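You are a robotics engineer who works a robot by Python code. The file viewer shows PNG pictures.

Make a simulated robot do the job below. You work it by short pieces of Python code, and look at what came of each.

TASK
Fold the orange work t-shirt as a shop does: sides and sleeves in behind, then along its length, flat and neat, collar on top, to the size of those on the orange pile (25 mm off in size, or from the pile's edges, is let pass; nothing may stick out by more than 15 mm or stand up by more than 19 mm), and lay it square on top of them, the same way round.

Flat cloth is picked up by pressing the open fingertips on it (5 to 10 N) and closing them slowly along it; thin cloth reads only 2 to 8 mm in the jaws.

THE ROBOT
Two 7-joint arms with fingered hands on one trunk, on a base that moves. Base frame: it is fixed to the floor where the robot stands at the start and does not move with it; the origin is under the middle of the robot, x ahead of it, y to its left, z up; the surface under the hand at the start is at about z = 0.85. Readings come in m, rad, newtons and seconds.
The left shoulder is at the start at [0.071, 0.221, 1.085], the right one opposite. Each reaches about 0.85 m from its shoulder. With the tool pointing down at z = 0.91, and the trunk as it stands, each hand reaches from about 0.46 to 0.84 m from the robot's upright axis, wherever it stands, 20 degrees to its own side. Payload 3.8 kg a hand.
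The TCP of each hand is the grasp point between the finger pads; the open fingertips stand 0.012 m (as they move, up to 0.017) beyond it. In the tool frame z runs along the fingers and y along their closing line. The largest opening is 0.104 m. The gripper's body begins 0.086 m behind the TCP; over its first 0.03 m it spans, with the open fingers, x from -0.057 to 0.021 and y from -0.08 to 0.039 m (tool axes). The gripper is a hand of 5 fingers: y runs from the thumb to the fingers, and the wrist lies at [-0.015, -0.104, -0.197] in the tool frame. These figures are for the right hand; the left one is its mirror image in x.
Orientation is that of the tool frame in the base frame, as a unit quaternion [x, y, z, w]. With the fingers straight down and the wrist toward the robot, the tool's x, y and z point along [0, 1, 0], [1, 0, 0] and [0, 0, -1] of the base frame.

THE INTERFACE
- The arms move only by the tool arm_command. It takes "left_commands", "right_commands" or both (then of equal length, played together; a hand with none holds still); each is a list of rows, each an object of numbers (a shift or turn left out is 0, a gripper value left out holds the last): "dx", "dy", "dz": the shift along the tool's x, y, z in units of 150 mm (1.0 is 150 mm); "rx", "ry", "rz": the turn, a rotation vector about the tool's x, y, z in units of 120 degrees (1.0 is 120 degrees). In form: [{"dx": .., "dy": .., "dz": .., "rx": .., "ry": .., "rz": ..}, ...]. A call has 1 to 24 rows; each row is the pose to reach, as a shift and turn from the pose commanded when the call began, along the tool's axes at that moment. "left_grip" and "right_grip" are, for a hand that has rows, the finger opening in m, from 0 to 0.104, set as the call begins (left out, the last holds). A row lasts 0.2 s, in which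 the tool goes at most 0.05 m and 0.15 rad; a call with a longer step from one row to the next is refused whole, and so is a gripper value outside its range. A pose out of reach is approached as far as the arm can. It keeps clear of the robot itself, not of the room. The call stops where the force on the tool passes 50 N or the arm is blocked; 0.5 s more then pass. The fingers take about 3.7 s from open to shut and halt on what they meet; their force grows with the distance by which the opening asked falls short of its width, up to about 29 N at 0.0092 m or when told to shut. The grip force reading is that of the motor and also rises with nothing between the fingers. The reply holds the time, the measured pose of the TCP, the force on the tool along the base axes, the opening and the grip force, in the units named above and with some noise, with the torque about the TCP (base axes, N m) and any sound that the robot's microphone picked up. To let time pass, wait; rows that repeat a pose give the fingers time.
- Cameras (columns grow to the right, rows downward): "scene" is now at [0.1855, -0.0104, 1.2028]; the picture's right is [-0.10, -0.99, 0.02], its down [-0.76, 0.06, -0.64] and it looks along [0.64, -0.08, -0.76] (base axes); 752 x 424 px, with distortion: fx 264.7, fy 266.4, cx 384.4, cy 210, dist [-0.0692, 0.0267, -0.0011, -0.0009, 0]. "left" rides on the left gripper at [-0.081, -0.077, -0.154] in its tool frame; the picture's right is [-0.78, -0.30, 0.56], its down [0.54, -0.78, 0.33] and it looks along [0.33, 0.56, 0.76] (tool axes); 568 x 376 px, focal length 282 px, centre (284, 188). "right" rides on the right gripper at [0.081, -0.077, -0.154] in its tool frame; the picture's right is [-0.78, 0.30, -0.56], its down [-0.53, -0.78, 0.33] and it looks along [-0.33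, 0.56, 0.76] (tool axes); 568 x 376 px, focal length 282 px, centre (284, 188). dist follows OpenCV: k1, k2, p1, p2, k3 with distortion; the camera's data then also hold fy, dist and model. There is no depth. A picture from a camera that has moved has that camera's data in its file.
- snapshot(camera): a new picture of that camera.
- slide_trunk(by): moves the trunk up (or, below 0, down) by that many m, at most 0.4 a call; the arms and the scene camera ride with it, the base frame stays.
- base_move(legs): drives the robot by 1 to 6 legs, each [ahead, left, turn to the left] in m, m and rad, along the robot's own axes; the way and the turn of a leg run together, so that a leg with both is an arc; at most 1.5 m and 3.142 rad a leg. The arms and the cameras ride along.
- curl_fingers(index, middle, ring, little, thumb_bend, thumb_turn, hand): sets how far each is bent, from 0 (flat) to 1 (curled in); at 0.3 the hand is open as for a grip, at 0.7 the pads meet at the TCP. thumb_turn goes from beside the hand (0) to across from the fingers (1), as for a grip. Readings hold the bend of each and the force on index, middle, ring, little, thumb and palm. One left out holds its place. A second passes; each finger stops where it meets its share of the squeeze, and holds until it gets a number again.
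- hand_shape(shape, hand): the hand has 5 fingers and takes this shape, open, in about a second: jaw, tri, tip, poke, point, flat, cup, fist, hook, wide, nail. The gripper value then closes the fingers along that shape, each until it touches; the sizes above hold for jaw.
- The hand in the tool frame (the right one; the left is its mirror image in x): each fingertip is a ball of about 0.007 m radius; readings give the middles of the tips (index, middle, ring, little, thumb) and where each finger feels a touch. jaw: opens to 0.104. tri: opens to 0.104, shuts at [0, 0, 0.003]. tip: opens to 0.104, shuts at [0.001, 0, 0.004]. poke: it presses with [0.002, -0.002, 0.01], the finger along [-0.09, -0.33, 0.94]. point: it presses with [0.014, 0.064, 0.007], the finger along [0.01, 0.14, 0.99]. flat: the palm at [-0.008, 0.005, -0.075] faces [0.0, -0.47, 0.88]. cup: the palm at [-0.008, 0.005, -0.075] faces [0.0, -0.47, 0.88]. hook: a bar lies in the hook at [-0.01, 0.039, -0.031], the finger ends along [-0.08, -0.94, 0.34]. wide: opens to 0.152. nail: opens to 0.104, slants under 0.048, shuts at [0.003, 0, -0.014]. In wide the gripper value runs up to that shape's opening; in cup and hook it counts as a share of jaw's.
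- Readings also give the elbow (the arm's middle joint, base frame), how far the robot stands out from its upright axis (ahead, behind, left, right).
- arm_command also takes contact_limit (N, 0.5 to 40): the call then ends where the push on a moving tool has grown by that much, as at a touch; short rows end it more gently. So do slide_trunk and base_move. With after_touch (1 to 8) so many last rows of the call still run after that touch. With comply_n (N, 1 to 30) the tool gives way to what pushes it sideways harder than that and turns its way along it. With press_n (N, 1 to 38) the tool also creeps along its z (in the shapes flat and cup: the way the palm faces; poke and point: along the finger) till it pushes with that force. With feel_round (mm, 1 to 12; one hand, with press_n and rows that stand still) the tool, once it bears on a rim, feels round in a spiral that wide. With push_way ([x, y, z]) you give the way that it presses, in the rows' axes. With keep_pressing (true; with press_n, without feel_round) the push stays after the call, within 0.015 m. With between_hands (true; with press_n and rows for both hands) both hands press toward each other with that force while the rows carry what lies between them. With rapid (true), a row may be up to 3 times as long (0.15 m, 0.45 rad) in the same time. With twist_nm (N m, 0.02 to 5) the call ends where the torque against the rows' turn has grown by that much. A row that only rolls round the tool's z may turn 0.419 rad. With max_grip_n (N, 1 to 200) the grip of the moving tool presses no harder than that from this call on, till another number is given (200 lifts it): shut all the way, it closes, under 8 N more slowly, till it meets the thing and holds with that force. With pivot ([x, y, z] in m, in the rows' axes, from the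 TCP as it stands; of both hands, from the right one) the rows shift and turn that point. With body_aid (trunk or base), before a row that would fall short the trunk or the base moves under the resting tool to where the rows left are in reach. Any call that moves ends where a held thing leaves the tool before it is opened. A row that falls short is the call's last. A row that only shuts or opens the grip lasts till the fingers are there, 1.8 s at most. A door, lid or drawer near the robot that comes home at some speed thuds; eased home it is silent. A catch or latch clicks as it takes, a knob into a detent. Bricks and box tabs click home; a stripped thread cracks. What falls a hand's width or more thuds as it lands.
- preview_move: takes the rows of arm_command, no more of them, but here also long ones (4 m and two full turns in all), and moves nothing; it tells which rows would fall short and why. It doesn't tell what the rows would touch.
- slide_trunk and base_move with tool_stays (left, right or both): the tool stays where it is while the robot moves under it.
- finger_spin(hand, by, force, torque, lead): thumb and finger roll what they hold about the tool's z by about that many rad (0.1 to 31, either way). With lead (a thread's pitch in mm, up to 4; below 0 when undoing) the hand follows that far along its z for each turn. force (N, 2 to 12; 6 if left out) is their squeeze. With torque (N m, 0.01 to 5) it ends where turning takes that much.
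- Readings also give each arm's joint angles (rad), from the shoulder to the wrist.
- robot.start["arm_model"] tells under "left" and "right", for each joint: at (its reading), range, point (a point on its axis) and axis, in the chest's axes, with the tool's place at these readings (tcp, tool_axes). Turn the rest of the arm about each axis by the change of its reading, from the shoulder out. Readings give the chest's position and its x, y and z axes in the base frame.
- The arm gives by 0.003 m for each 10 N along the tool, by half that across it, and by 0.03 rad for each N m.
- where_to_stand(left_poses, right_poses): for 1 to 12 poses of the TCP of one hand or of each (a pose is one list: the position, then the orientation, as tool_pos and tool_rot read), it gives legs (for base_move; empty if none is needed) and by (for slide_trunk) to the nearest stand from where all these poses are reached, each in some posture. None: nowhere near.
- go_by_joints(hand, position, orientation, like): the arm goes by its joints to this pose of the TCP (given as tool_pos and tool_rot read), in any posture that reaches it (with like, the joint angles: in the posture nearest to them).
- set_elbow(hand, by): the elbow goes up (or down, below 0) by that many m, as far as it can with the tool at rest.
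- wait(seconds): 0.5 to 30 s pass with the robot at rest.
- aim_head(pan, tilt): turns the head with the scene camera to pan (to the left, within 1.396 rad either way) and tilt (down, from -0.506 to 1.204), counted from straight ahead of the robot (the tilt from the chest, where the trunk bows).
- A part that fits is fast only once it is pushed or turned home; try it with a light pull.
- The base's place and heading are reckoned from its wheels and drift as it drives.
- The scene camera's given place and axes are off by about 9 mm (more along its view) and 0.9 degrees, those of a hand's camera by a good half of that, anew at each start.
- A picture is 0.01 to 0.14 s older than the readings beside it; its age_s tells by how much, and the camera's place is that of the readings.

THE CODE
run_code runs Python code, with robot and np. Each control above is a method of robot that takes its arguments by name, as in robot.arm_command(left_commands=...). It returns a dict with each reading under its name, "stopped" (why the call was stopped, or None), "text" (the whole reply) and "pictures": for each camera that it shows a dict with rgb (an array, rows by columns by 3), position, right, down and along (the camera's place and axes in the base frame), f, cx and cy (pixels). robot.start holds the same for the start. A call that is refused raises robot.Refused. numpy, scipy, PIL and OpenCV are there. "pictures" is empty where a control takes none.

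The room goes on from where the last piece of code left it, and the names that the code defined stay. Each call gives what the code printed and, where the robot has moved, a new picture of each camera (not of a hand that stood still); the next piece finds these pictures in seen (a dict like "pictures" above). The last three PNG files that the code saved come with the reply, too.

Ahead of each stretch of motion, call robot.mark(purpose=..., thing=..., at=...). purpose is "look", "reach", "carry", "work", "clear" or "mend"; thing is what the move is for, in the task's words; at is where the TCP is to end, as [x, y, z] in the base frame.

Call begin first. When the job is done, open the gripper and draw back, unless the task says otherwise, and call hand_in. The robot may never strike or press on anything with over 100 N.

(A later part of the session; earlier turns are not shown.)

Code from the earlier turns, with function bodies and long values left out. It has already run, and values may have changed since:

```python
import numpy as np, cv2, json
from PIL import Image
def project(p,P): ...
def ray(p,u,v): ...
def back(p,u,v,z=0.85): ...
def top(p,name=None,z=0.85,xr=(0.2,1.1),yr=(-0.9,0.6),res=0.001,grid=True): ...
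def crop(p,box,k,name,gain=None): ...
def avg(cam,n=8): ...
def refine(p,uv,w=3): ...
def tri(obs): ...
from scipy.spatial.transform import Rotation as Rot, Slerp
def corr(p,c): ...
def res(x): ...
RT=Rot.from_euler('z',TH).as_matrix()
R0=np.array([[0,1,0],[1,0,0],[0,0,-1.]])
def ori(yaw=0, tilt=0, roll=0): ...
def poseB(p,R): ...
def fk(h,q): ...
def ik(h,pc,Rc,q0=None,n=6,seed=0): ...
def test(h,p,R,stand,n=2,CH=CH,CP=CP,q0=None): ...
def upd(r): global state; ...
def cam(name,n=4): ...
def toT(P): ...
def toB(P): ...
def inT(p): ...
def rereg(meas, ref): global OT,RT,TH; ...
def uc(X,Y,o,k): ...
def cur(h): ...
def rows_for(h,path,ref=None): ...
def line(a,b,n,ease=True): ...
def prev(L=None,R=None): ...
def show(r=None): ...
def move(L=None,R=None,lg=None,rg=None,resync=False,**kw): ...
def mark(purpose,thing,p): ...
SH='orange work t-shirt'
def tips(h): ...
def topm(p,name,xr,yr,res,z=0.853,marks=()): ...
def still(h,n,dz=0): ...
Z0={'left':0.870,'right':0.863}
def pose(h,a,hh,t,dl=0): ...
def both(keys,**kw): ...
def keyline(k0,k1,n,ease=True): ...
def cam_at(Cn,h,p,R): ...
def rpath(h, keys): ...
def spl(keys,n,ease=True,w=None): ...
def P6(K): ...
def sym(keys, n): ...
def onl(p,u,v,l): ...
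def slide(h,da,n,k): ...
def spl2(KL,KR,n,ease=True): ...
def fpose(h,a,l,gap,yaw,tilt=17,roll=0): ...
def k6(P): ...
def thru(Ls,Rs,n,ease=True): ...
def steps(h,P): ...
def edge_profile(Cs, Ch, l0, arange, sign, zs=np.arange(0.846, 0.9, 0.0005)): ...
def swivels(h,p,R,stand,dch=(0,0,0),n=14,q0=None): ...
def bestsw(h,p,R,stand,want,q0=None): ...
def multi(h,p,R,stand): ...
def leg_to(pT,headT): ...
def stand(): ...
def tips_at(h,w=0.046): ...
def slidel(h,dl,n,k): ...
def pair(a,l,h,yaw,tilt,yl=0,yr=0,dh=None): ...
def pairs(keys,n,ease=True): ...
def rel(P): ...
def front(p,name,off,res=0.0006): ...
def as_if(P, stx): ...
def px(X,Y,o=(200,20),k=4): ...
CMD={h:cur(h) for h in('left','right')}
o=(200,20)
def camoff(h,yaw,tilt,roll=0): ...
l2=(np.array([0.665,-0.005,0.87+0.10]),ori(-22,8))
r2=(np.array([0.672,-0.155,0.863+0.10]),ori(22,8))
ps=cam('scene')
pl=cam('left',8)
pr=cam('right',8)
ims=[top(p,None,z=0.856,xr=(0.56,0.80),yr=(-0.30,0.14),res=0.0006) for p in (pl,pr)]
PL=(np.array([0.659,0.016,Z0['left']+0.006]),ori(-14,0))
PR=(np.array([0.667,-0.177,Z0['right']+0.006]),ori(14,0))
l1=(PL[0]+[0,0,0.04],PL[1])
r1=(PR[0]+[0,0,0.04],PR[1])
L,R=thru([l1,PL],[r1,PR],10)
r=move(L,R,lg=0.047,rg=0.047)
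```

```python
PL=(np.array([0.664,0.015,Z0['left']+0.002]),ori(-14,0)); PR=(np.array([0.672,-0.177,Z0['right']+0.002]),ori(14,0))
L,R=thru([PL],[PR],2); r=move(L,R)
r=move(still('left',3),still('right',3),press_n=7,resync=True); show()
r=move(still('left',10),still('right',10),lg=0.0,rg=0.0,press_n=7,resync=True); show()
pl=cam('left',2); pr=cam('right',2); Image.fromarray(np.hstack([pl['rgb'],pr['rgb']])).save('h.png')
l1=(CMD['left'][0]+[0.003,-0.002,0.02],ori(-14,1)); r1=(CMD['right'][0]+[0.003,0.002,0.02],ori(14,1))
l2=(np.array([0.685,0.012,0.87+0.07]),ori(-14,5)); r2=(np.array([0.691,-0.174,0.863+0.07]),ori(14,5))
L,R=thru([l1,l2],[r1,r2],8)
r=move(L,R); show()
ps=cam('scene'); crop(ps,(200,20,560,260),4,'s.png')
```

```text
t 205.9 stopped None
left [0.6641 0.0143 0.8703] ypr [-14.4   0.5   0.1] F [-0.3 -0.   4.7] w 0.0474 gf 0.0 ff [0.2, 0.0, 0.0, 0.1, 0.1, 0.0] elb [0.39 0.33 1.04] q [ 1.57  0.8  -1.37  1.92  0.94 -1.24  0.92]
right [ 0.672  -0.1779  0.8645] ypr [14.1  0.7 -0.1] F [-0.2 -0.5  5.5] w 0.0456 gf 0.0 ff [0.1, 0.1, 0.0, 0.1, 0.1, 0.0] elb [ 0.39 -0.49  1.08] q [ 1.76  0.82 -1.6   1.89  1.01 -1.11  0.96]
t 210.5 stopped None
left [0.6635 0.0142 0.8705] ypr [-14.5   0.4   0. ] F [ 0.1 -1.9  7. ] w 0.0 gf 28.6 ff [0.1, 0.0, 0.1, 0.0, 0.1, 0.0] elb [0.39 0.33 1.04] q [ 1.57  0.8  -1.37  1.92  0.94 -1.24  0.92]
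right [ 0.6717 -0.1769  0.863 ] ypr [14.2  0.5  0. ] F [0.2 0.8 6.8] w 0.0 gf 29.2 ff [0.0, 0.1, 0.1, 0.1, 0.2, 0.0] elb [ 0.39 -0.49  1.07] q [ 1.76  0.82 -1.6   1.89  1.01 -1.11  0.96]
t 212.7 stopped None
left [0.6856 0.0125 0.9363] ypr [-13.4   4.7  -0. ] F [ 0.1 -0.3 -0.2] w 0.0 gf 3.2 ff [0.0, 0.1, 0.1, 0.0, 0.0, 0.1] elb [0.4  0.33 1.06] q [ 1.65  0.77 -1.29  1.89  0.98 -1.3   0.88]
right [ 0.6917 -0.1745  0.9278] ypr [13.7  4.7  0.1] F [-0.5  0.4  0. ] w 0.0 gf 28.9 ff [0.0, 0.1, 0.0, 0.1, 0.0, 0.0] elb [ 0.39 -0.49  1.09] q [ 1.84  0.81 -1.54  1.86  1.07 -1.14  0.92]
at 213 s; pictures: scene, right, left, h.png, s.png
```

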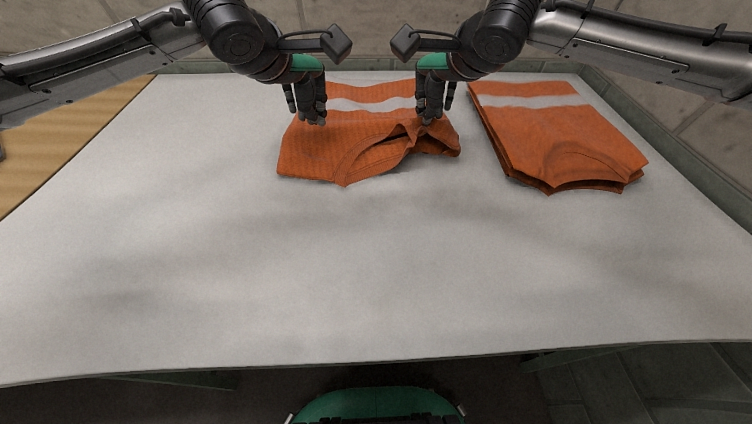

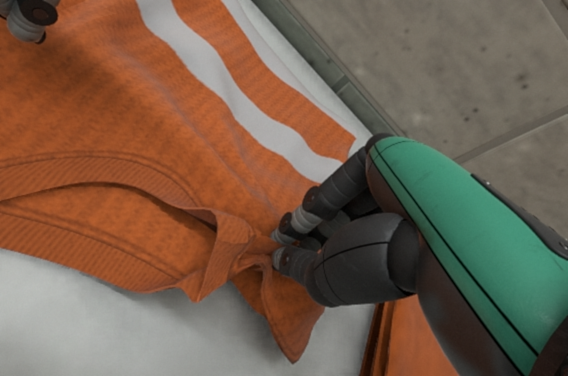

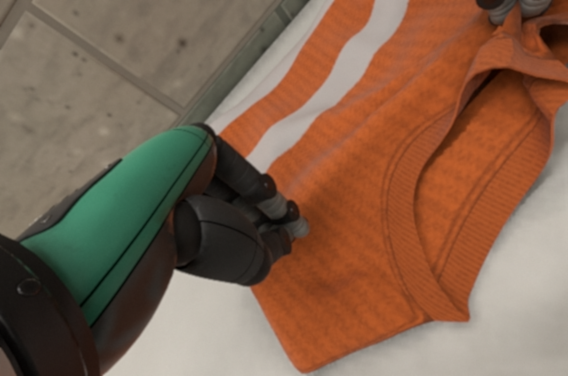

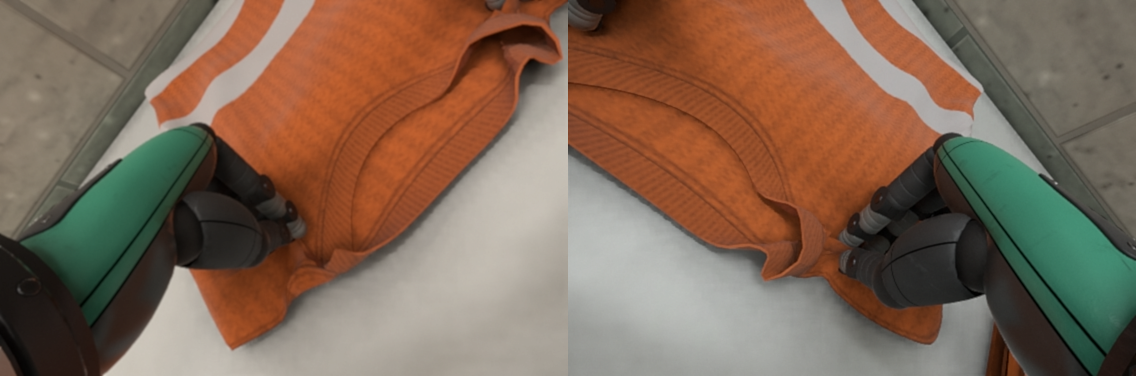

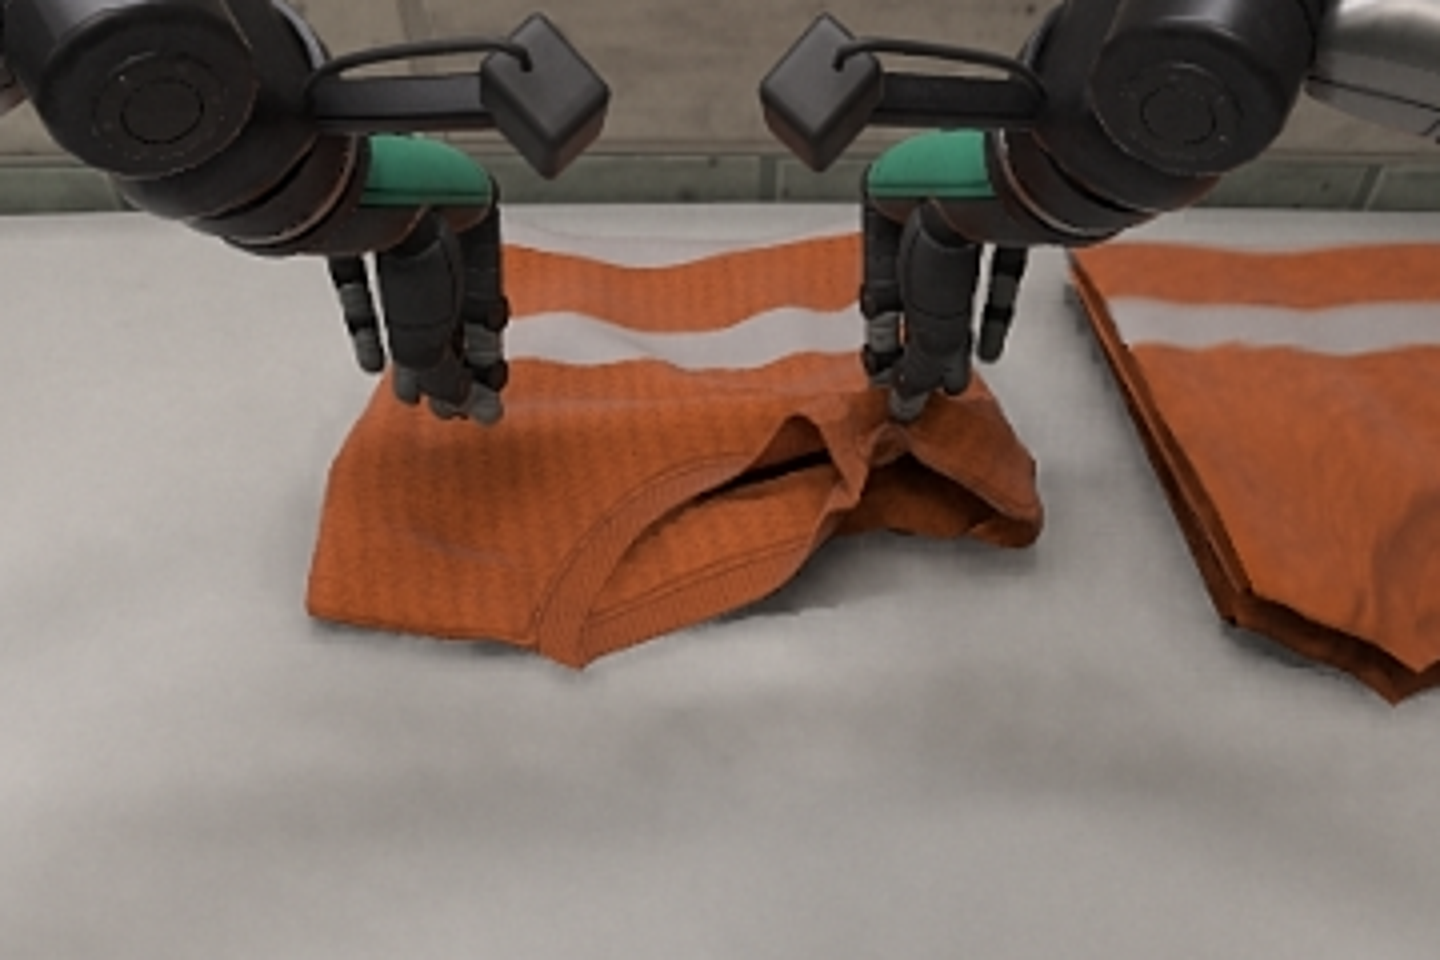

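```python
pl=cam('left',4)
for k,uv in {'corner':(303,372),'seam1':(360,350),'seam2':(420,322),'tip':(468,320)}.items(): print(k,back(pl,*uv,.854).round(3))
for k,(X,Y,z) in {'corner':(308,612,.858),'seam':(530,645,.854),'tip':(582,668,.853),'Rflap1':(1030,547,.853),'Rflap2':(900,530,.853),'Rflap3':(850,537,.853)}.items(): print(k,back(ps,*px(X,Y,o),z).round(3))
crop(cam('scene',8),(360,105,480,195),10,'s.png',gain=1.8)
```

```text
corner [0.635 0.089 0.854]
seam1 [0.623 0.038 0.854]
seam2 [ 0.615 -0.009  0.854]
tip [ 0.6   -0.034  0.854]
corner [0.632 0.087 0.858]
seam [ 0.611 -0.015  0.854]
tip [ 0.598 -0.038  0.853]
Rflap1 [ 0.671 -0.256  0.853]
Rflap2 [ 0.685 -0.192  0.853]
Rflap3 [ 0.68  -0.167  0.853]
at 213 s; pictures: s.png
```

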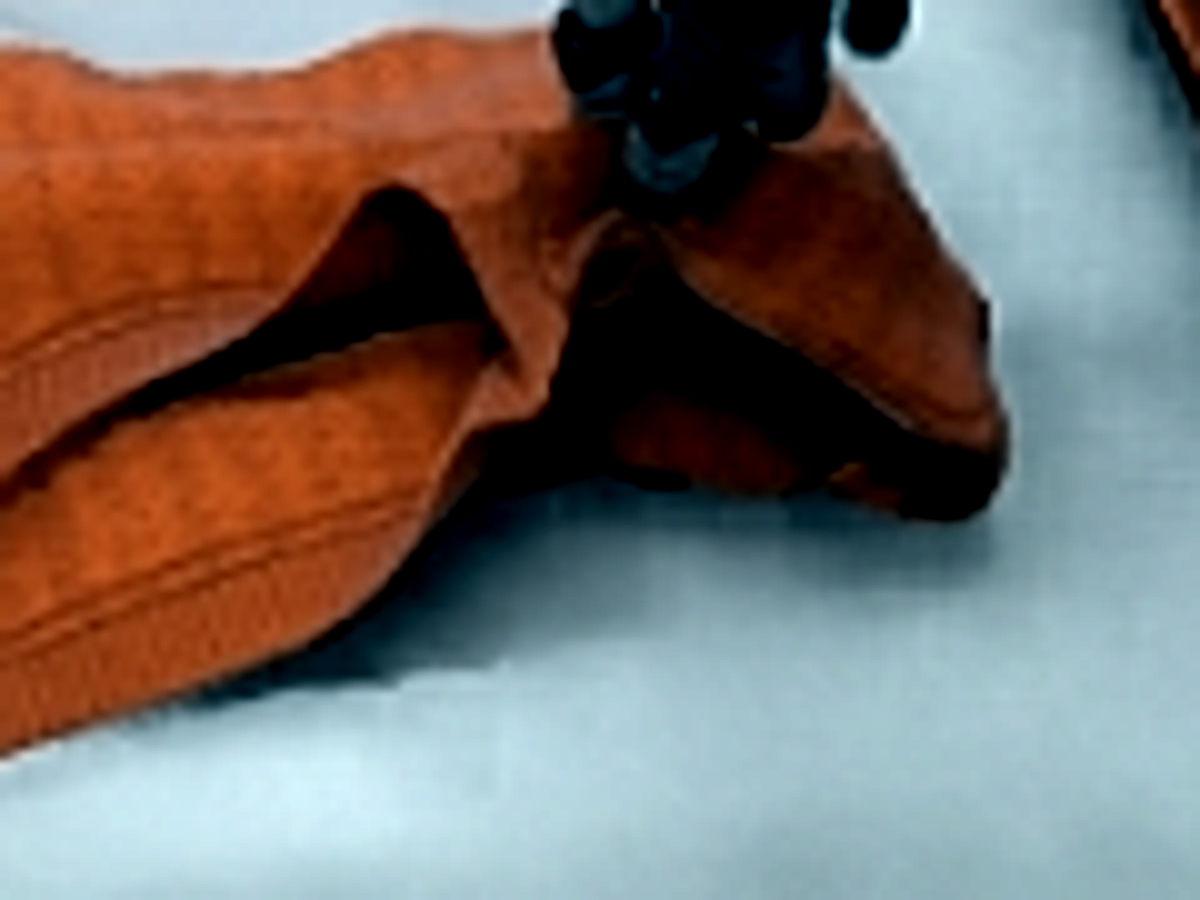

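```python
PL=(np.array([0.635,0.012,Z0['left']+0.045]),ori(-10,0)); PR=(np.array([0.625,-0.170,Z0['right']+0.028]),ori(14,0))
L,R=thru([PL],[PR],8); print(steps('left',L),steps('right',R))
r=move(L,R,lg=0.047); show()
pl=cam('left',4); pr=cam('right',4); ps=cam('scene'); crop(ps,(200,20,560,260),4,'s.png')
ims=[top(p,None,z=0.856,xr=(0.54,0.78),yr=(-0.30,0.14),res=0.0006) for p in (pl,ps)]
Image.fromarray(np.hstack(ims)).save('t.png')
```

```text
(np.float64(0.009), 0.017) (np.float64(0.012), 0.013)
t 215.0 stopped None
left [0.6363 0.0133 0.9108] ypr [-9.5 -0.2 -0.1] F [ 0.1 -0.3 -0.3] w 0.0456 gf 0.0 ff [0.0, 0.0, 0.1, 0.1, 0.0, 0.1] elb [0.39 0.34 1.06] q [ 1.63  0.81 -1.32  2.03  0.98 -1.4   1.04]
right [ 0.6253 -0.1701  0.8909] ypr [14.  -0.2 -0.1] F [0.7 0.2 0. ] w 0.0 gf 28.9 ff [0.0, 0.0, 0.1, 0.0, 0.0, 0.1] elb [ 0.38 -0.5   1.08] q [ 1.79  0.87 -1.55  2.07  1.04 -1.23  1.04]
at 215 s; pictures: scene, right, left, s.png, t.png
```

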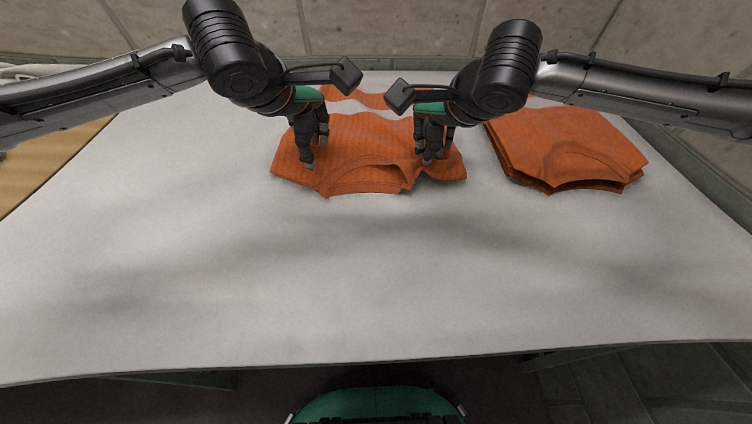

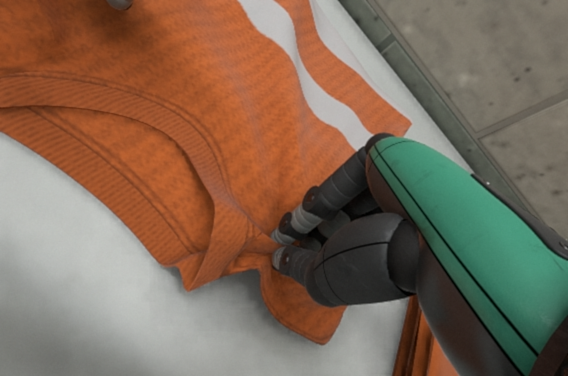

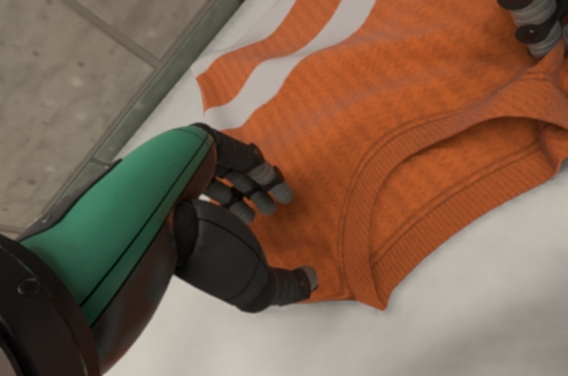

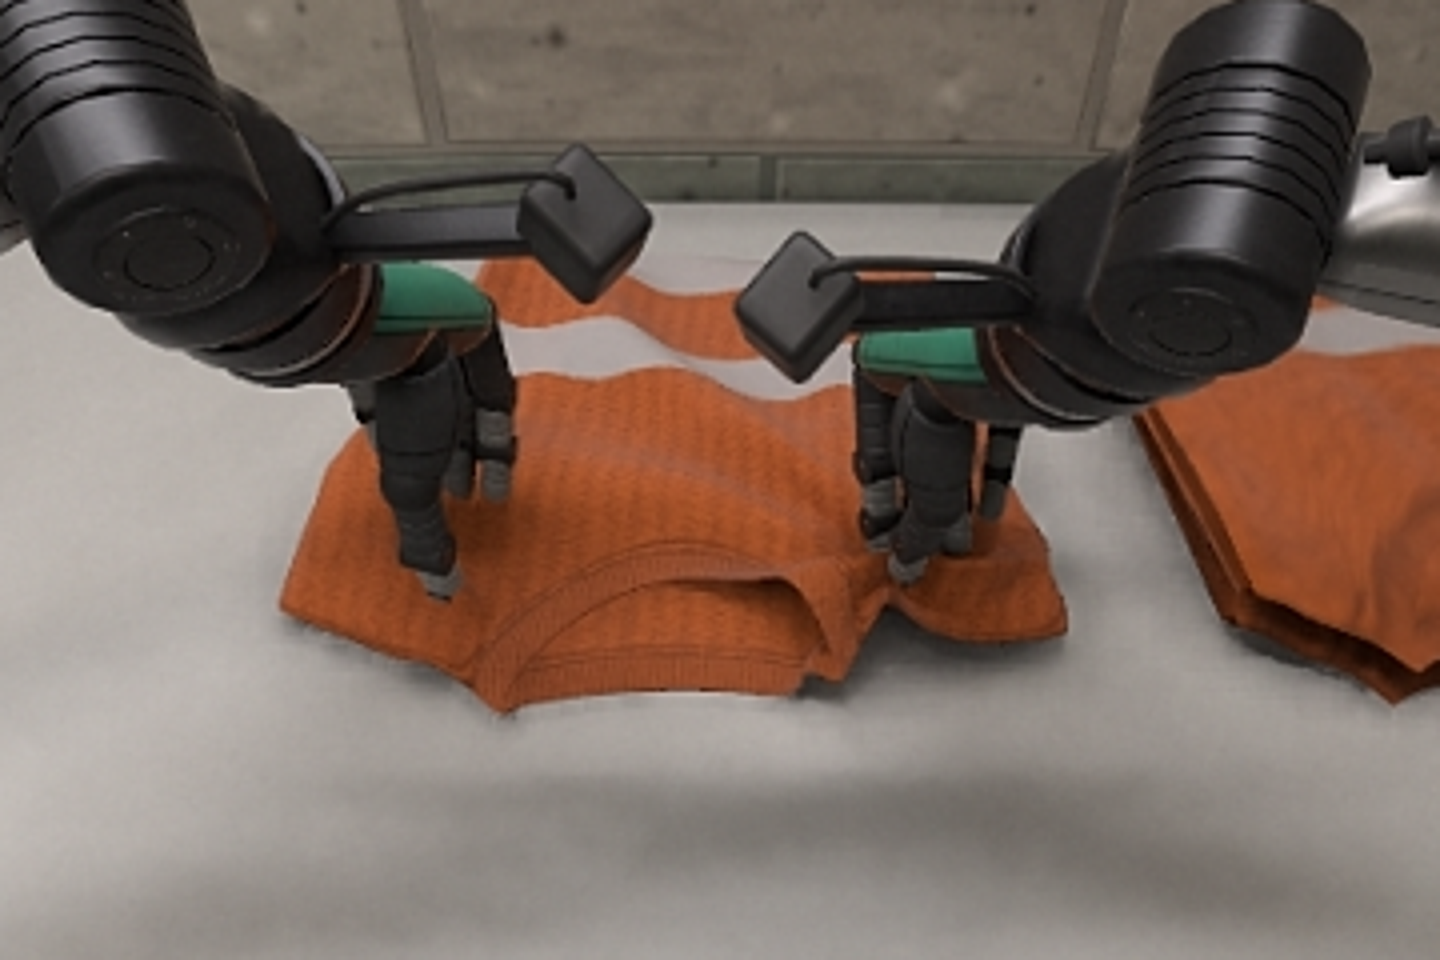

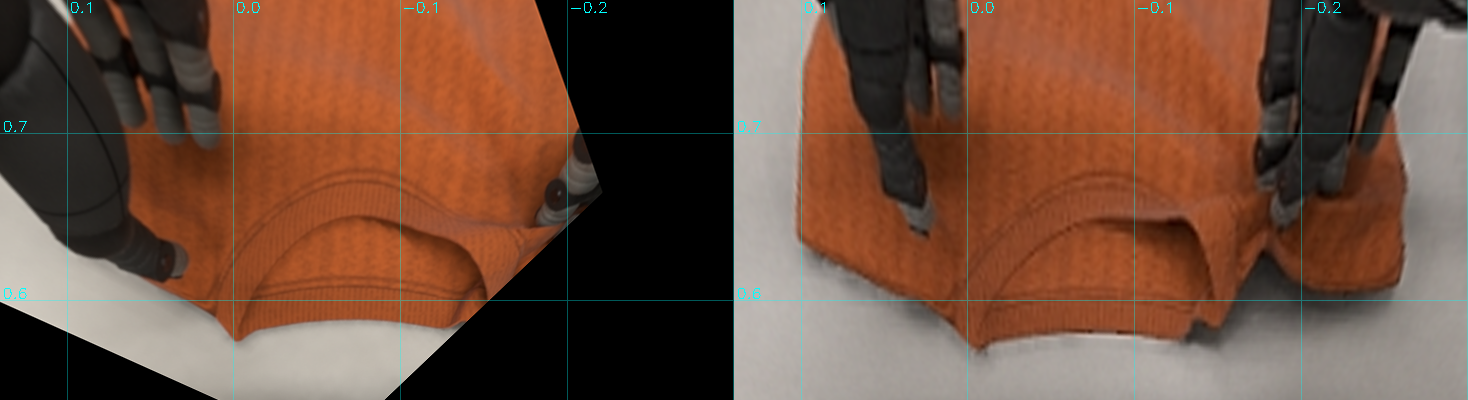

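```python
PL=(np.array([0.638,0.016,Z0['left']+0.003]),ori(-8,0))
L=line(CMD['left'],PL,4) if False else thru([PL],[CMD['right']],4)[0]
r=move(L); 
r=move(still('left',4),press_n=7,resync=True); show()
p,Rr=CMD['left']; L=[(p+[0,-0.010*min(1,(i+1)/8),0],Rr) for i in range(10)]
r=move(L,lg=0.0,press_n=7,resync=True); show()
pl=cam('left',2); pr=cam('right',2); Image.fromarray(np.hstack([pl['rgb'],pr['rgb']])).save('h.png')
l1=(CMD['left'][0]+[0.003,-0.002,0.025],ori(-10,1)); r1=(np.array([0.632,-0.170,0.863+0.04]),ori(13,1))
l2=(np.array([0.675,0.002,0.87+0.09]),ori(-12,5)); r2=(np.array([0.675,-0.168,0.863+0.09]),ori(12,5))
L,R=thru([l1,l2],[r1,r2],9)
r=move(L,R); show()
ps=cam('scene'); crop(ps,(200,20,560,260),4,'s.png')
```

```text
t 217.7 stopped None
left [0.6376 0.0149 0.8698] ypr [-8.3  0.3 -0. ] F [ 0.7 -0.2  5.7] w 0.0471 gf 0.1 ff [0.0, 0.0, 0.0, 0.0, 0.1, 0.0] elb [0.39 0.34 1.04] q [ 1.55  0.82 -1.36  2.03  0.88 -1.35  1.08]
right [ 0.6251 -0.1702  0.891 ] ypr [14.  -0.2 -0.1] F [ 0.9  0.2 -0.1] w 0.0 gf 29.0 ff [0.0, 0.1, 0.1, 0.0, 0.0, 0.1] elb [ 0.38 -0.5   1.08] q [ 1.79  0.87 -1.55  2.07  1.04 -1.23  1.04]
t 220.2 stopped None
left [0.6381 0.0054 0.8696] ypr [-8.4 -0.1 -0.1] F [ 1.4 -1.   6.3] w 0.0 gf 29.0 ff [0.0, 0.1, 0.0, 0.0, 0.1, 0.1] elb [0.39 0.33 1.04] q [ 1.56  0.79 -1.36  2.02  0.87 -1.36  1.09]
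right [ 0.6252 -0.1701  0.8911] ypr [14.  -0.2 -0.1] F [ 0.5 -0.  -0.1] w 0.0 gf 29.0 ff [0.0, 0.0, 0.0, 0.1, 0.0, 0.0] elb [ 0.38 -0.5   1.08] q [ 1.79  0.87 -1.55  2.07  1.04 -1.23  1.04]
t 222.8 stopped None
left [0.6744 0.0022 0.9571] ypr [-11.6   5.1   0.2] F [-0.2 -0.7 -0.5] w 0.0 gf 2.9 ff [0.0, 0.0, 0.1, 0.1, 0.1, 0.0] elb [0.41 0.32 1.07] q [ 1.68  0.75 -1.27  1.92  0.98 -1.38  0.95]
right [ 0.6758 -0.1682  0.9535] ypr [11.8  5.  -0.1] F [-0.3  0.4  0.1] w 0.0 gf 28.7 ff [0.1, 0.1, 0.1, 0.0, 0.0, 0.1] elb [ 0.39 -0.49  1.1 ] q [ 1.88  0.8  -1.5   1.92  1.08 -1.24  0.99]
at 223 s; pictures: scene, right, left, h.png, s.png
```

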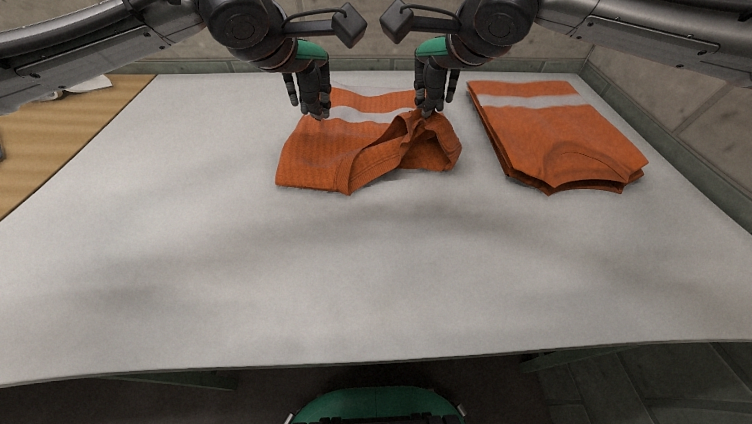

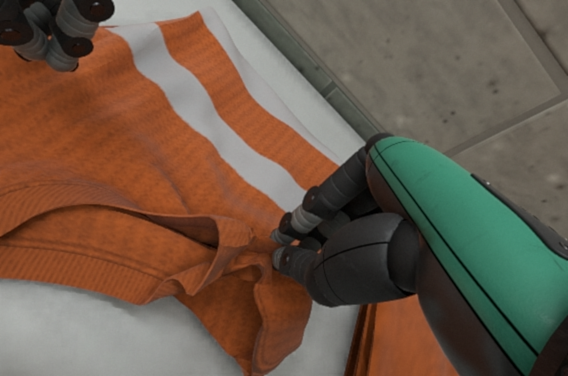

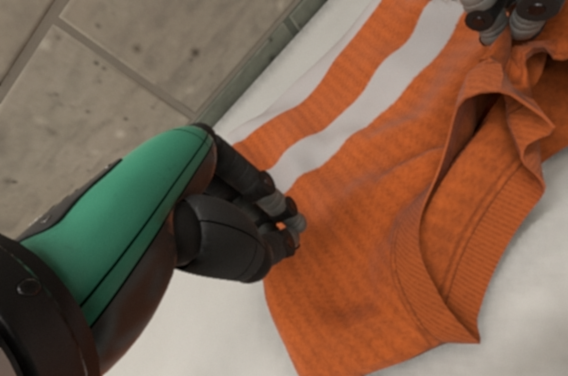

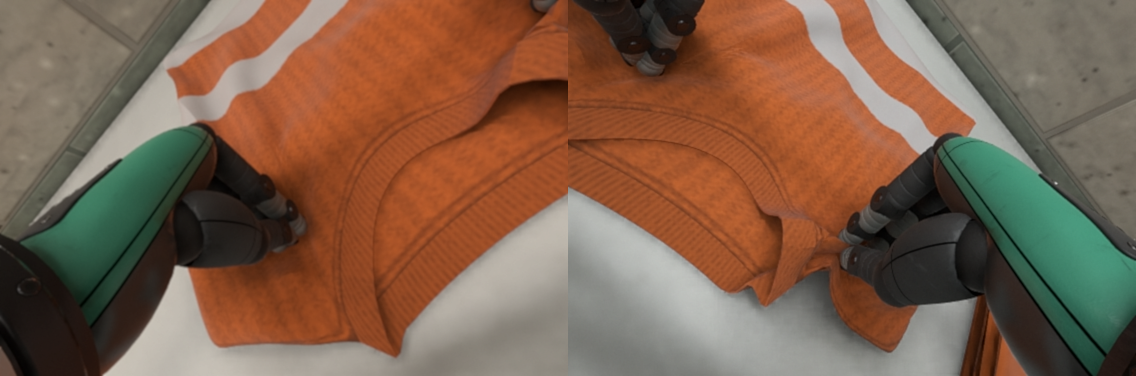

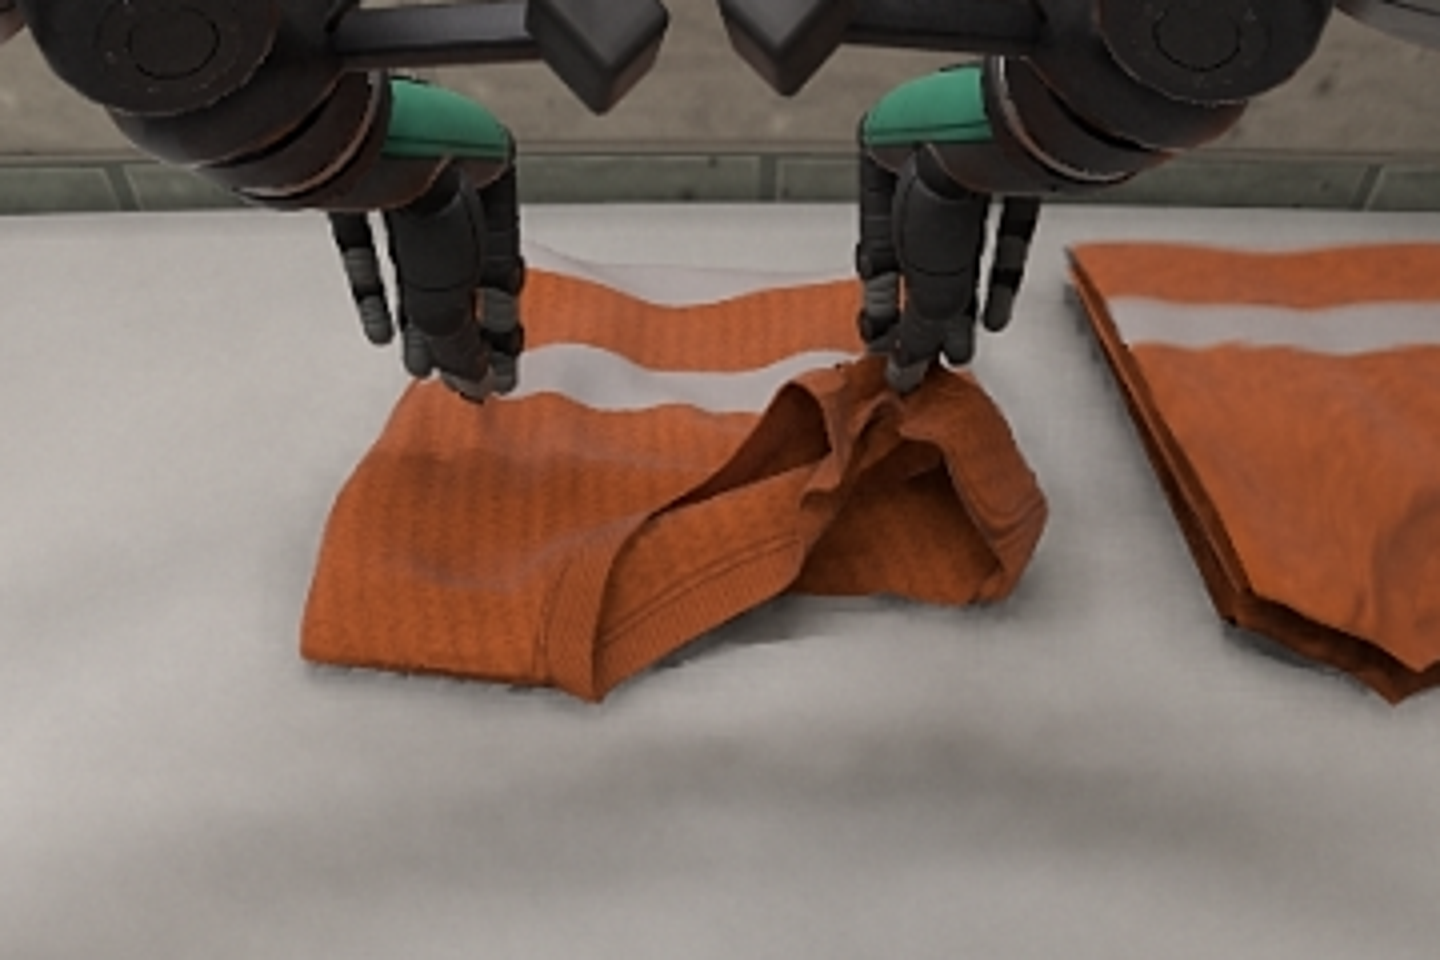

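```python
import json,glob
fs=sorted(glob.glob('pics/*_left.json'))
print(json.load(open(fs[-1])))
def toolpose(d,h):
    c0=np.array([0.081*(1 if h=='right' else -1),-0.077,-0.154])
    M=np.array([[-0.78,-0.30,0.56],[0.54,-0.78,0.33],[0.33,0.56,0.76]]) if h=='left' else np.array([[-0.78,0.30,-0.56],[-0.53,-0.78,0.33],[-0.33,0.56,0.76]])
    W=np.array([d['right'],d['down'],d['along']]); Rr=Rot.from_matrix(W.T@M)
    p=np.array(d['position'])-Rr.apply(c0); RTt=Rot.from_matrix(RT.T)*Rr
    e=(RTt*Rot.from_matrix(R0).inv()).as_euler('ZYX',degrees=True)*[1,-1,1]
    return toT(p),e
for h in('left','right'):
    last=None
    for f in sorted(glob.glob(f'pics/*_{h}.json')):
        d=json.load(open(f))
        try: p,e=toolpose(d,h)
        except Exception as ex: print(ex); break
        if p[2]<0.88 and (last is None or np.linalg.norm(p-last)>0.003): print(f,p.round(3),e.round(1)); last=p
```

```text
{'position': [0.5107, -0.2564, 1.1027], 'right': [-0.6227, -0.5209, -0.5838], 'down': [-0.3385, 0.852, -0.3993], 'along': [0.7054, -0.051, -0.7069], 'f': 281.6, 'cx': 284.0, 'cy': 188.0, 'age_s': 0.028}
pics/078_left.json [0.538 0.41  0.869] [-0.   0.3 -0. ]
pics/186_left.json [0.679 0.41  0.87 ] [ 0.   0.3 -0.3]
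pics/254_left.json [0.601 0.194 0.821] [-29.6  17.2  -0.3]
pics/260_left.json [0.599 0.305 0.822] [-27.1  17.2  -0.3]
pics/268_left.json [0.449 0.489 0.875] [-20.8  17.1  -0.1]
pics/316_left.json [0.675 0.109 0.871] [-89.7   0.7   0.3]
pics/320_left.json [0.673 0.13  0.872] [-89.8   0.5   0.2]
pics/466_left.json [ 0.636 -0.005  0.868] [-23.6   0.6   0.1]
pics/491_left.json [0.658 0.017 0.875] [-14.1   0.5   0.1]
pics/495_left.json [0.663 0.015 0.87 ] [-14.2   0.5   0. ]
pics/534_left.json [0.637 0.007 0.869] [-8.1  0.  -0.1]
pics/078_right.json [ 0.54  -0.194  0.862] [ 0.2  0.3 -0.1]
pics/114_right.json [ 0.506 -0.197  0.875] [ 0.  29.1 -0.3]
pics/156_right.json [ 0.443 -0.197  0.875] [-0.2 27.2 -0.1]
pics/186_right.json [ 0.681 -0.188  0.863] [0.2 0.5 0.1]
pics/213_right.json [ 0.688 -0.192  0.874] [ -0.1 -26.2  -0.2]
pics/254_right.json [0.602 0.028 0.814] [29.8 17.  -0.3]
pics/258_right.json [ 0.602 -0.092  0.814] [27.1 17.1  0.3]
pics/268_right.json [ 0.452 -0.256  0.868] [20.8 17.1  0.3]
pics/276_right.json [ 0.366 -0.256  0.878] [22.1 12.3 -0.4]
pics/290_right.json [ 0.497 -0.256  0.879] [22.  12.2 -0.4]
pics/296_right.json [ 0.265 -0.244  0.877] [-4.7 12.1 -0.2]
pics/316_right.json [0.443 0.108 0.863] [-89.9   0.1  -0.1]
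pics/318_right.json [0.444 0.13  0.864] [-89.8   0.1  -0.1]
pics/466_right.json [ 0.649 -0.154  0.862] [23.9  0.3 -0.1]
pics/491_right.json [ 0.668 -0.177  0.869] [14.   0.3 -0.1]
pics/497_right.json [ 0.673 -0.176  0.863] [14.1  0.5 -0.2]
at 223 s; pictures: none, as the robot has not moved
```

```python
PL=(np.array([0.622,0.016,Z0['left']+0.04]),ori(-8,3)); PR=(np.array([0.612,-0.170,Z0['right']+0.025]),ori(12,0))
L,R=thru([PL],[PR],9); print(steps('left',L),steps('right',R))
r=move(L,R,lg=0.047); show()
pl=cam('left',4); ps=cam('scene'); crop(ps,(200,20,560,260),4,'s.png')
ims=[top(p,None,z=0.856,xr=(0.52,0.76),yr=(-0.30,0.14),res=0.0006) for p in (pl,ps)]
Image.fromarray(np.hstack(ims)).save('t.png')
```

```text
(np.float64(0.01), 0.011) (np.float64(0.013), 0.012)
t 225.2 stopped None
left [0.6214 0.0157 0.9057] ypr [-7.8  2.9 -0. ] F [ 0.3 -0.3 -0.2] w 0.0471 gf 0.2 ff [0.0, 0.1, 0.0, 0.0, 0.0, 0.0] elb [0.38 0.35 1.05] q [ 1.58  0.85 -1.3   2.13  0.89 -1.42  1.12]
right [ 0.6126 -0.1696  0.8884] ypr [11.9  0.2  0. ] F [0.4 0.3 0.5] w 0.0 gf 28.9 ff [0.0, 0.0, 0.0, 0.1, 0.0, 0.1] elb [ 0.38 -0.51  1.08] q [ 1.8   0.89 -1.57  2.12  1.01 -1.26  1.12]
at 226 s; pictures: scene, right, left, s.png, t.png
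```

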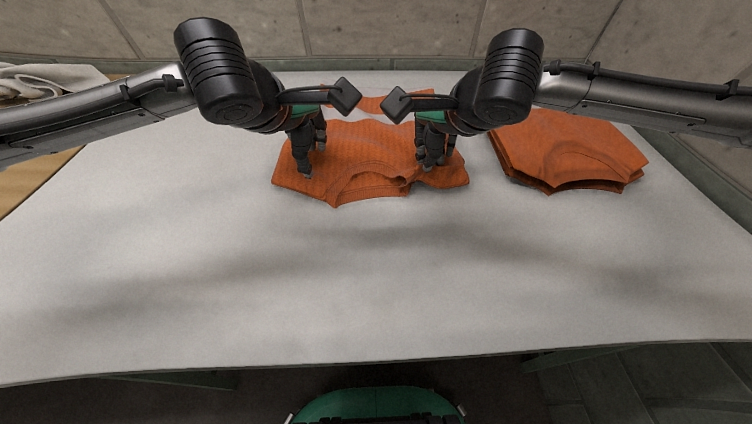

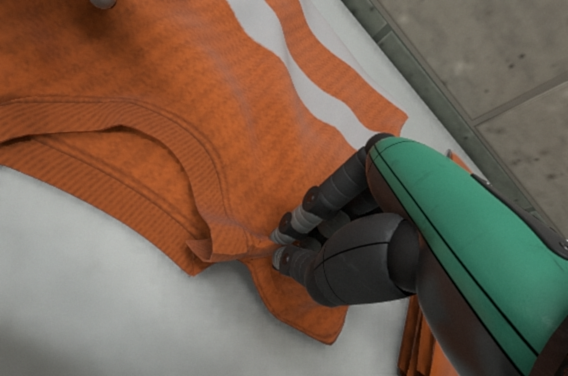

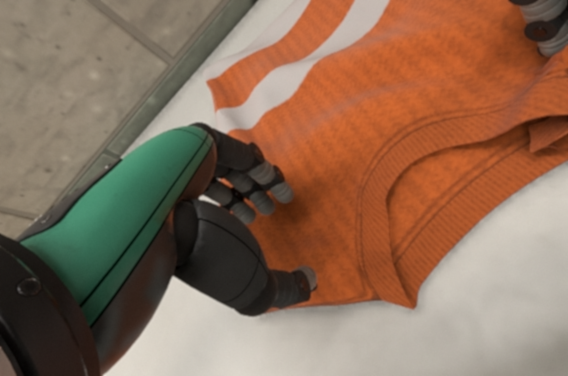

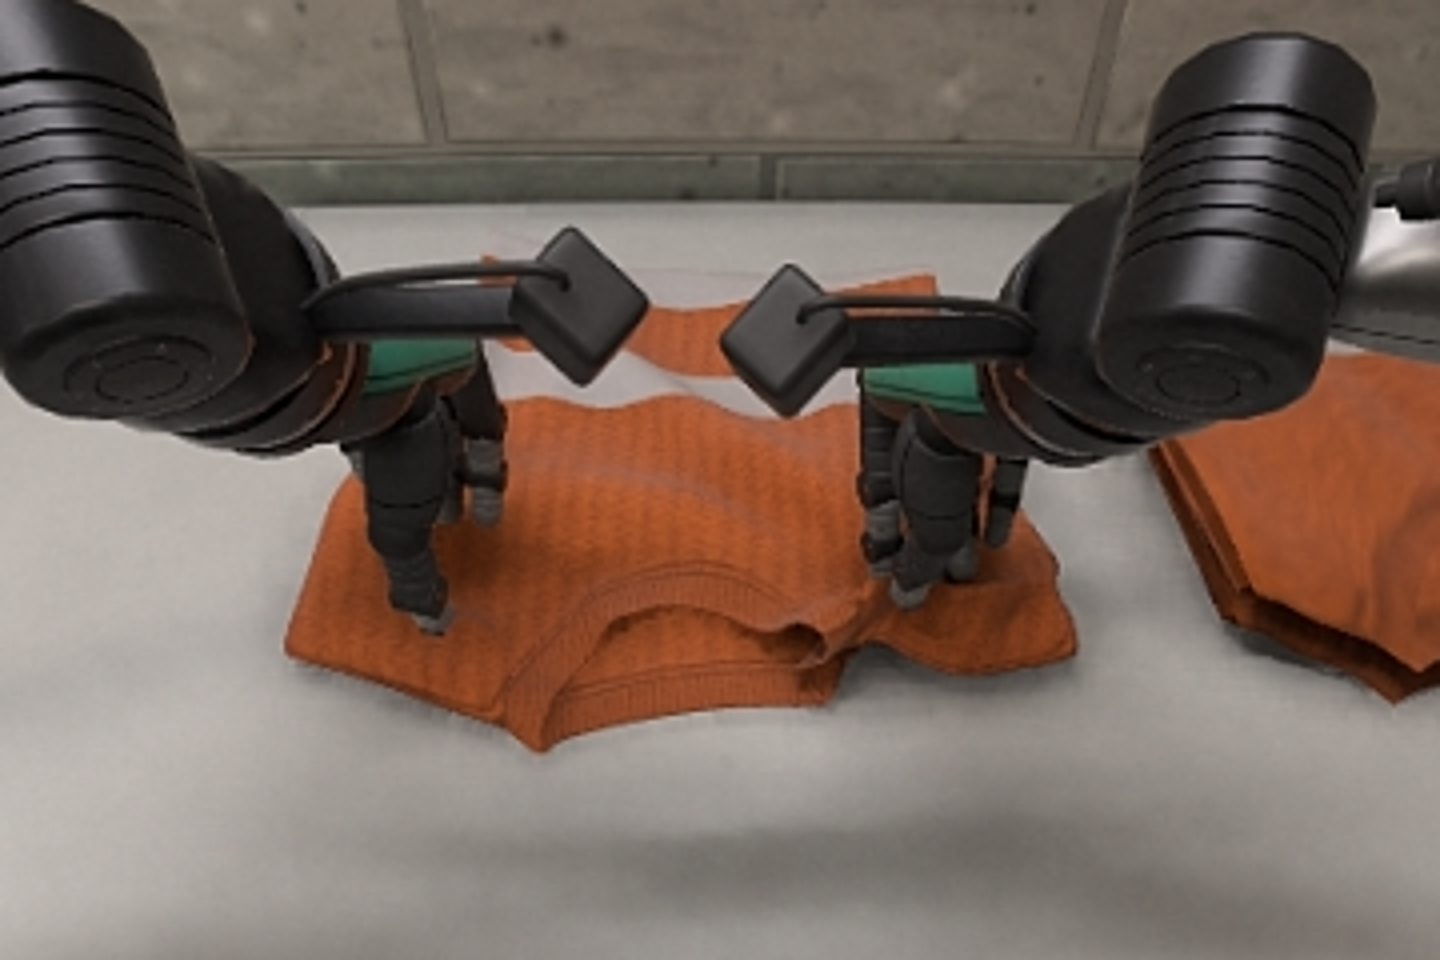

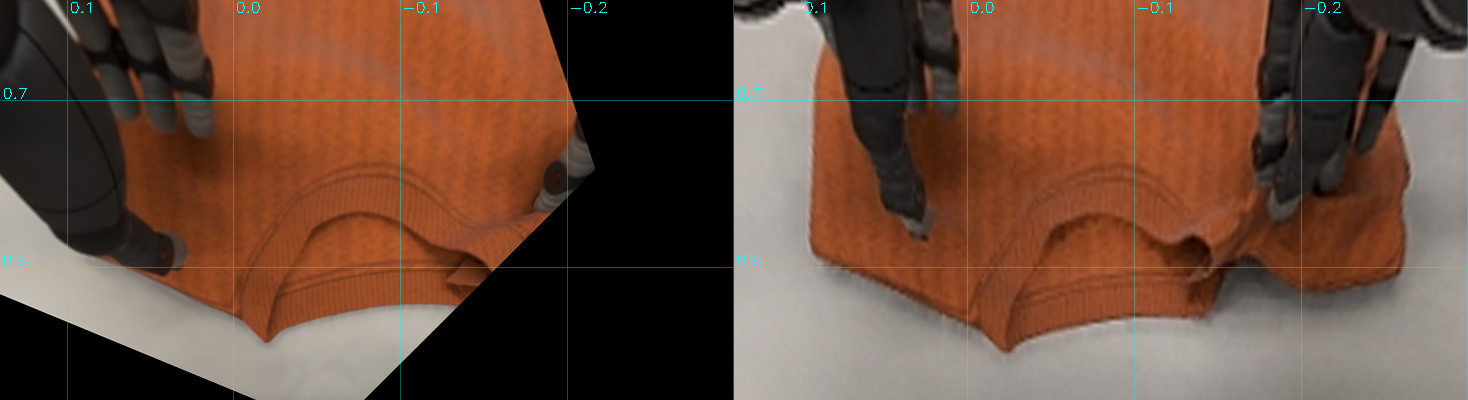

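```python
PL=(np.array([0.6145,0.009,Z0['left']+0.003]),ori(-14,2.5))
L=thru([PL],[CMD['right']],4)[0]
r=move(L); 
r=move(still('left',4),press_n=8,resync=True); show()
pa=cam('left',2)
r=move(still('left',10),lg=0.0,press_n=8,resync=True); show()
pl=cam('left',2); Image.fromarray(np.hstack([pa['rgb'][130:376,160:460],pl['rgb'][130:376,160:460]])).resize((1500,615),Image.BICUBIC).save('h.png')
```

```text
t 228.2 stopped None
left [0.6152 0.0092 0.8686] ypr [-14.    3.    0.1] F [-0.3  0.3  8.1] w 0.0477 gf 0.0 ff [0.0, 0.1, 0.0, 0.0, 0.0, 0.0] elb [0.38 0.35 1.03] q [ 1.53  0.88 -1.37  2.14  0.83 -1.29  1.06]
right [ 0.6113 -0.1701  0.8888] ypr [11.9  0.2  0. ] F [0.4 0.  0.1] w 0.0 gf 29.2 ff [0.1, 0.1, 0.1, 0.1, 0.0, 0.0] elb [ 0.38 -0.51  1.08] q [ 1.8   0.89 -1.57  2.13  1.01 -1.26  1.12]
t 233.1 stopped None
left [0.615  0.0081 0.8694] ypr [-14.1   3.    0. ] F [ 0.7 -1.2  7.8] w 0.0 gf 29.1 ff [0.1, 0.0, 0.1, 0.0, 0.0, 0.1] elb [0.38 0.35 1.03] q [ 1.53  0.88 -1.36  2.15  0.84 -1.29  1.06]
right [ 0.6115 -0.1702  0.8888] ypr [11.9  0.1  0.1] F [-0.   0.4 -0.1] w 0.0 gf 28.8 ff [0.1, 0.1, 0.0, 0.0, 0.1, 0.1] elb [ 0.38 -0.51  1.08] q [ 1.8   0.89 -1.57  2.13  1.01 -1.26  1.12]
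at 233 s; pictures: scene, left, h.png
```

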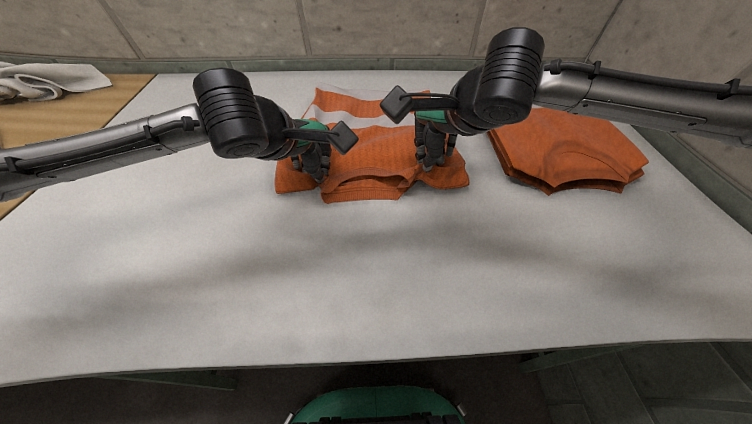

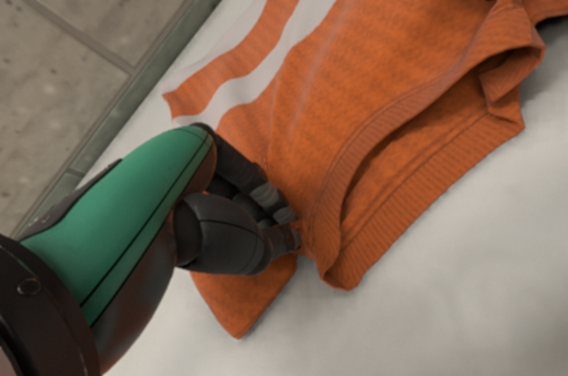

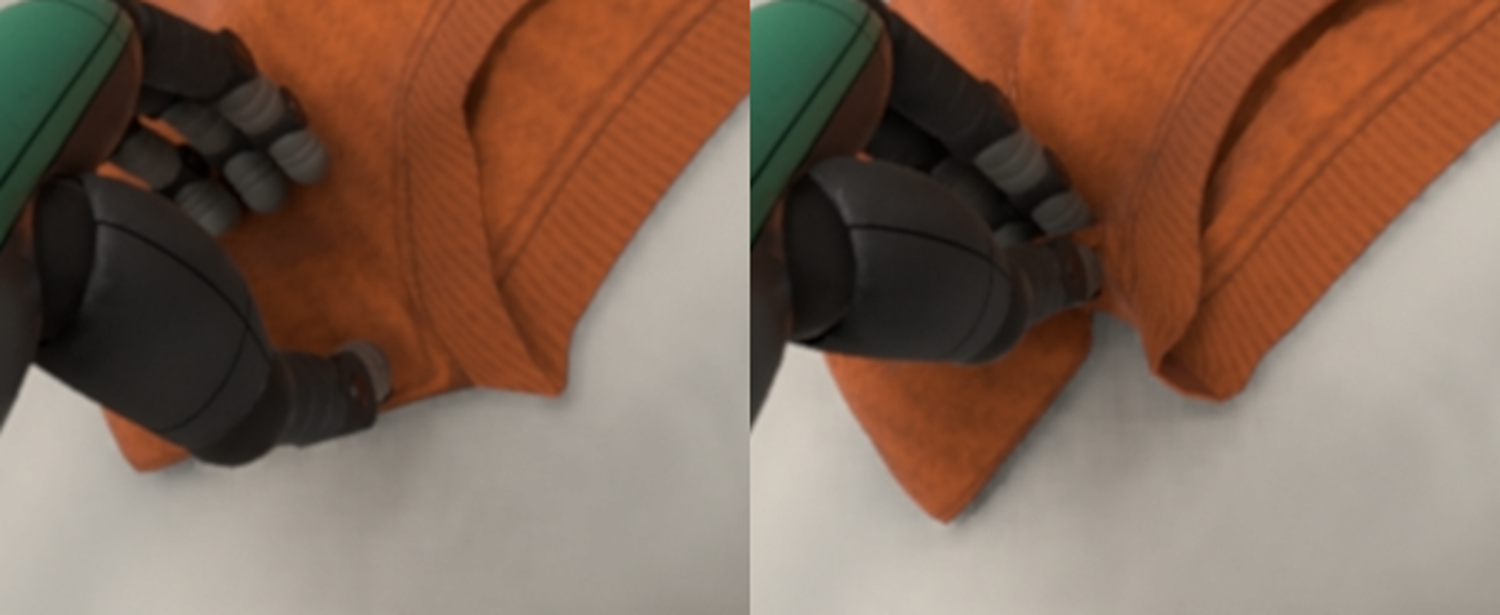

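```python
mark('mend',SH,(0.80,-0.08,1.35))
l1=(CMD['left'][0]+[0.003,-0.003,0.025],ori(-14,3)); r1=(np.array([0.618,-0.168,0.863+0.035]),ori(13,2))
l2=(np.array([0.655,0.002,0.87+0.11]),ori(-14,8)); r2=(np.array([0.655,-0.166,0.863+0.11]),ori(14,8))
l3,r3=pair(0.72,-0.082,0.22,0,18,-14,14,0.084)
L,R=thru([l1,l2,l3],[r1,r2,r3],18); print(steps('left',L),steps('right',R))
r=move(L,R); show()
ps=cam('scene'); crop(ps,(200,0,560,240),4,'s.png')
```

```text
(np.float64(0.017), 0.021) (np.float64(0.016), 0.021)
t 237.3 stopped None
left [0.721  0.0023 1.0842] ypr [-14.1  17.3   0.2] F [ 0.3 -0.1 -0.8] w 0.0 gf 29.4 ff [0.0, 0.0, 0.0, 0.0, 0.0, 0.1] elb [0.41 0.31 1.1 ] q [ 1.83  0.7  -1.16  1.77  1.   -1.33  0.8 ]
right [ 0.7207 -0.1656  1.0832] ypr [13.8 18.1 -0. ] F [-0.5 -0.2  0. ] w 0.0 gf 28.9 ff [0.0, 0.0, 0.0, 0.1, 0.0, 0.1] elb [ 0.39 -0.48  1.14] q [ 2.02  0.76 -1.39  1.79  1.1  -1.19  0.86]
at 238 s; pictures: scene, right, left, s.png
```

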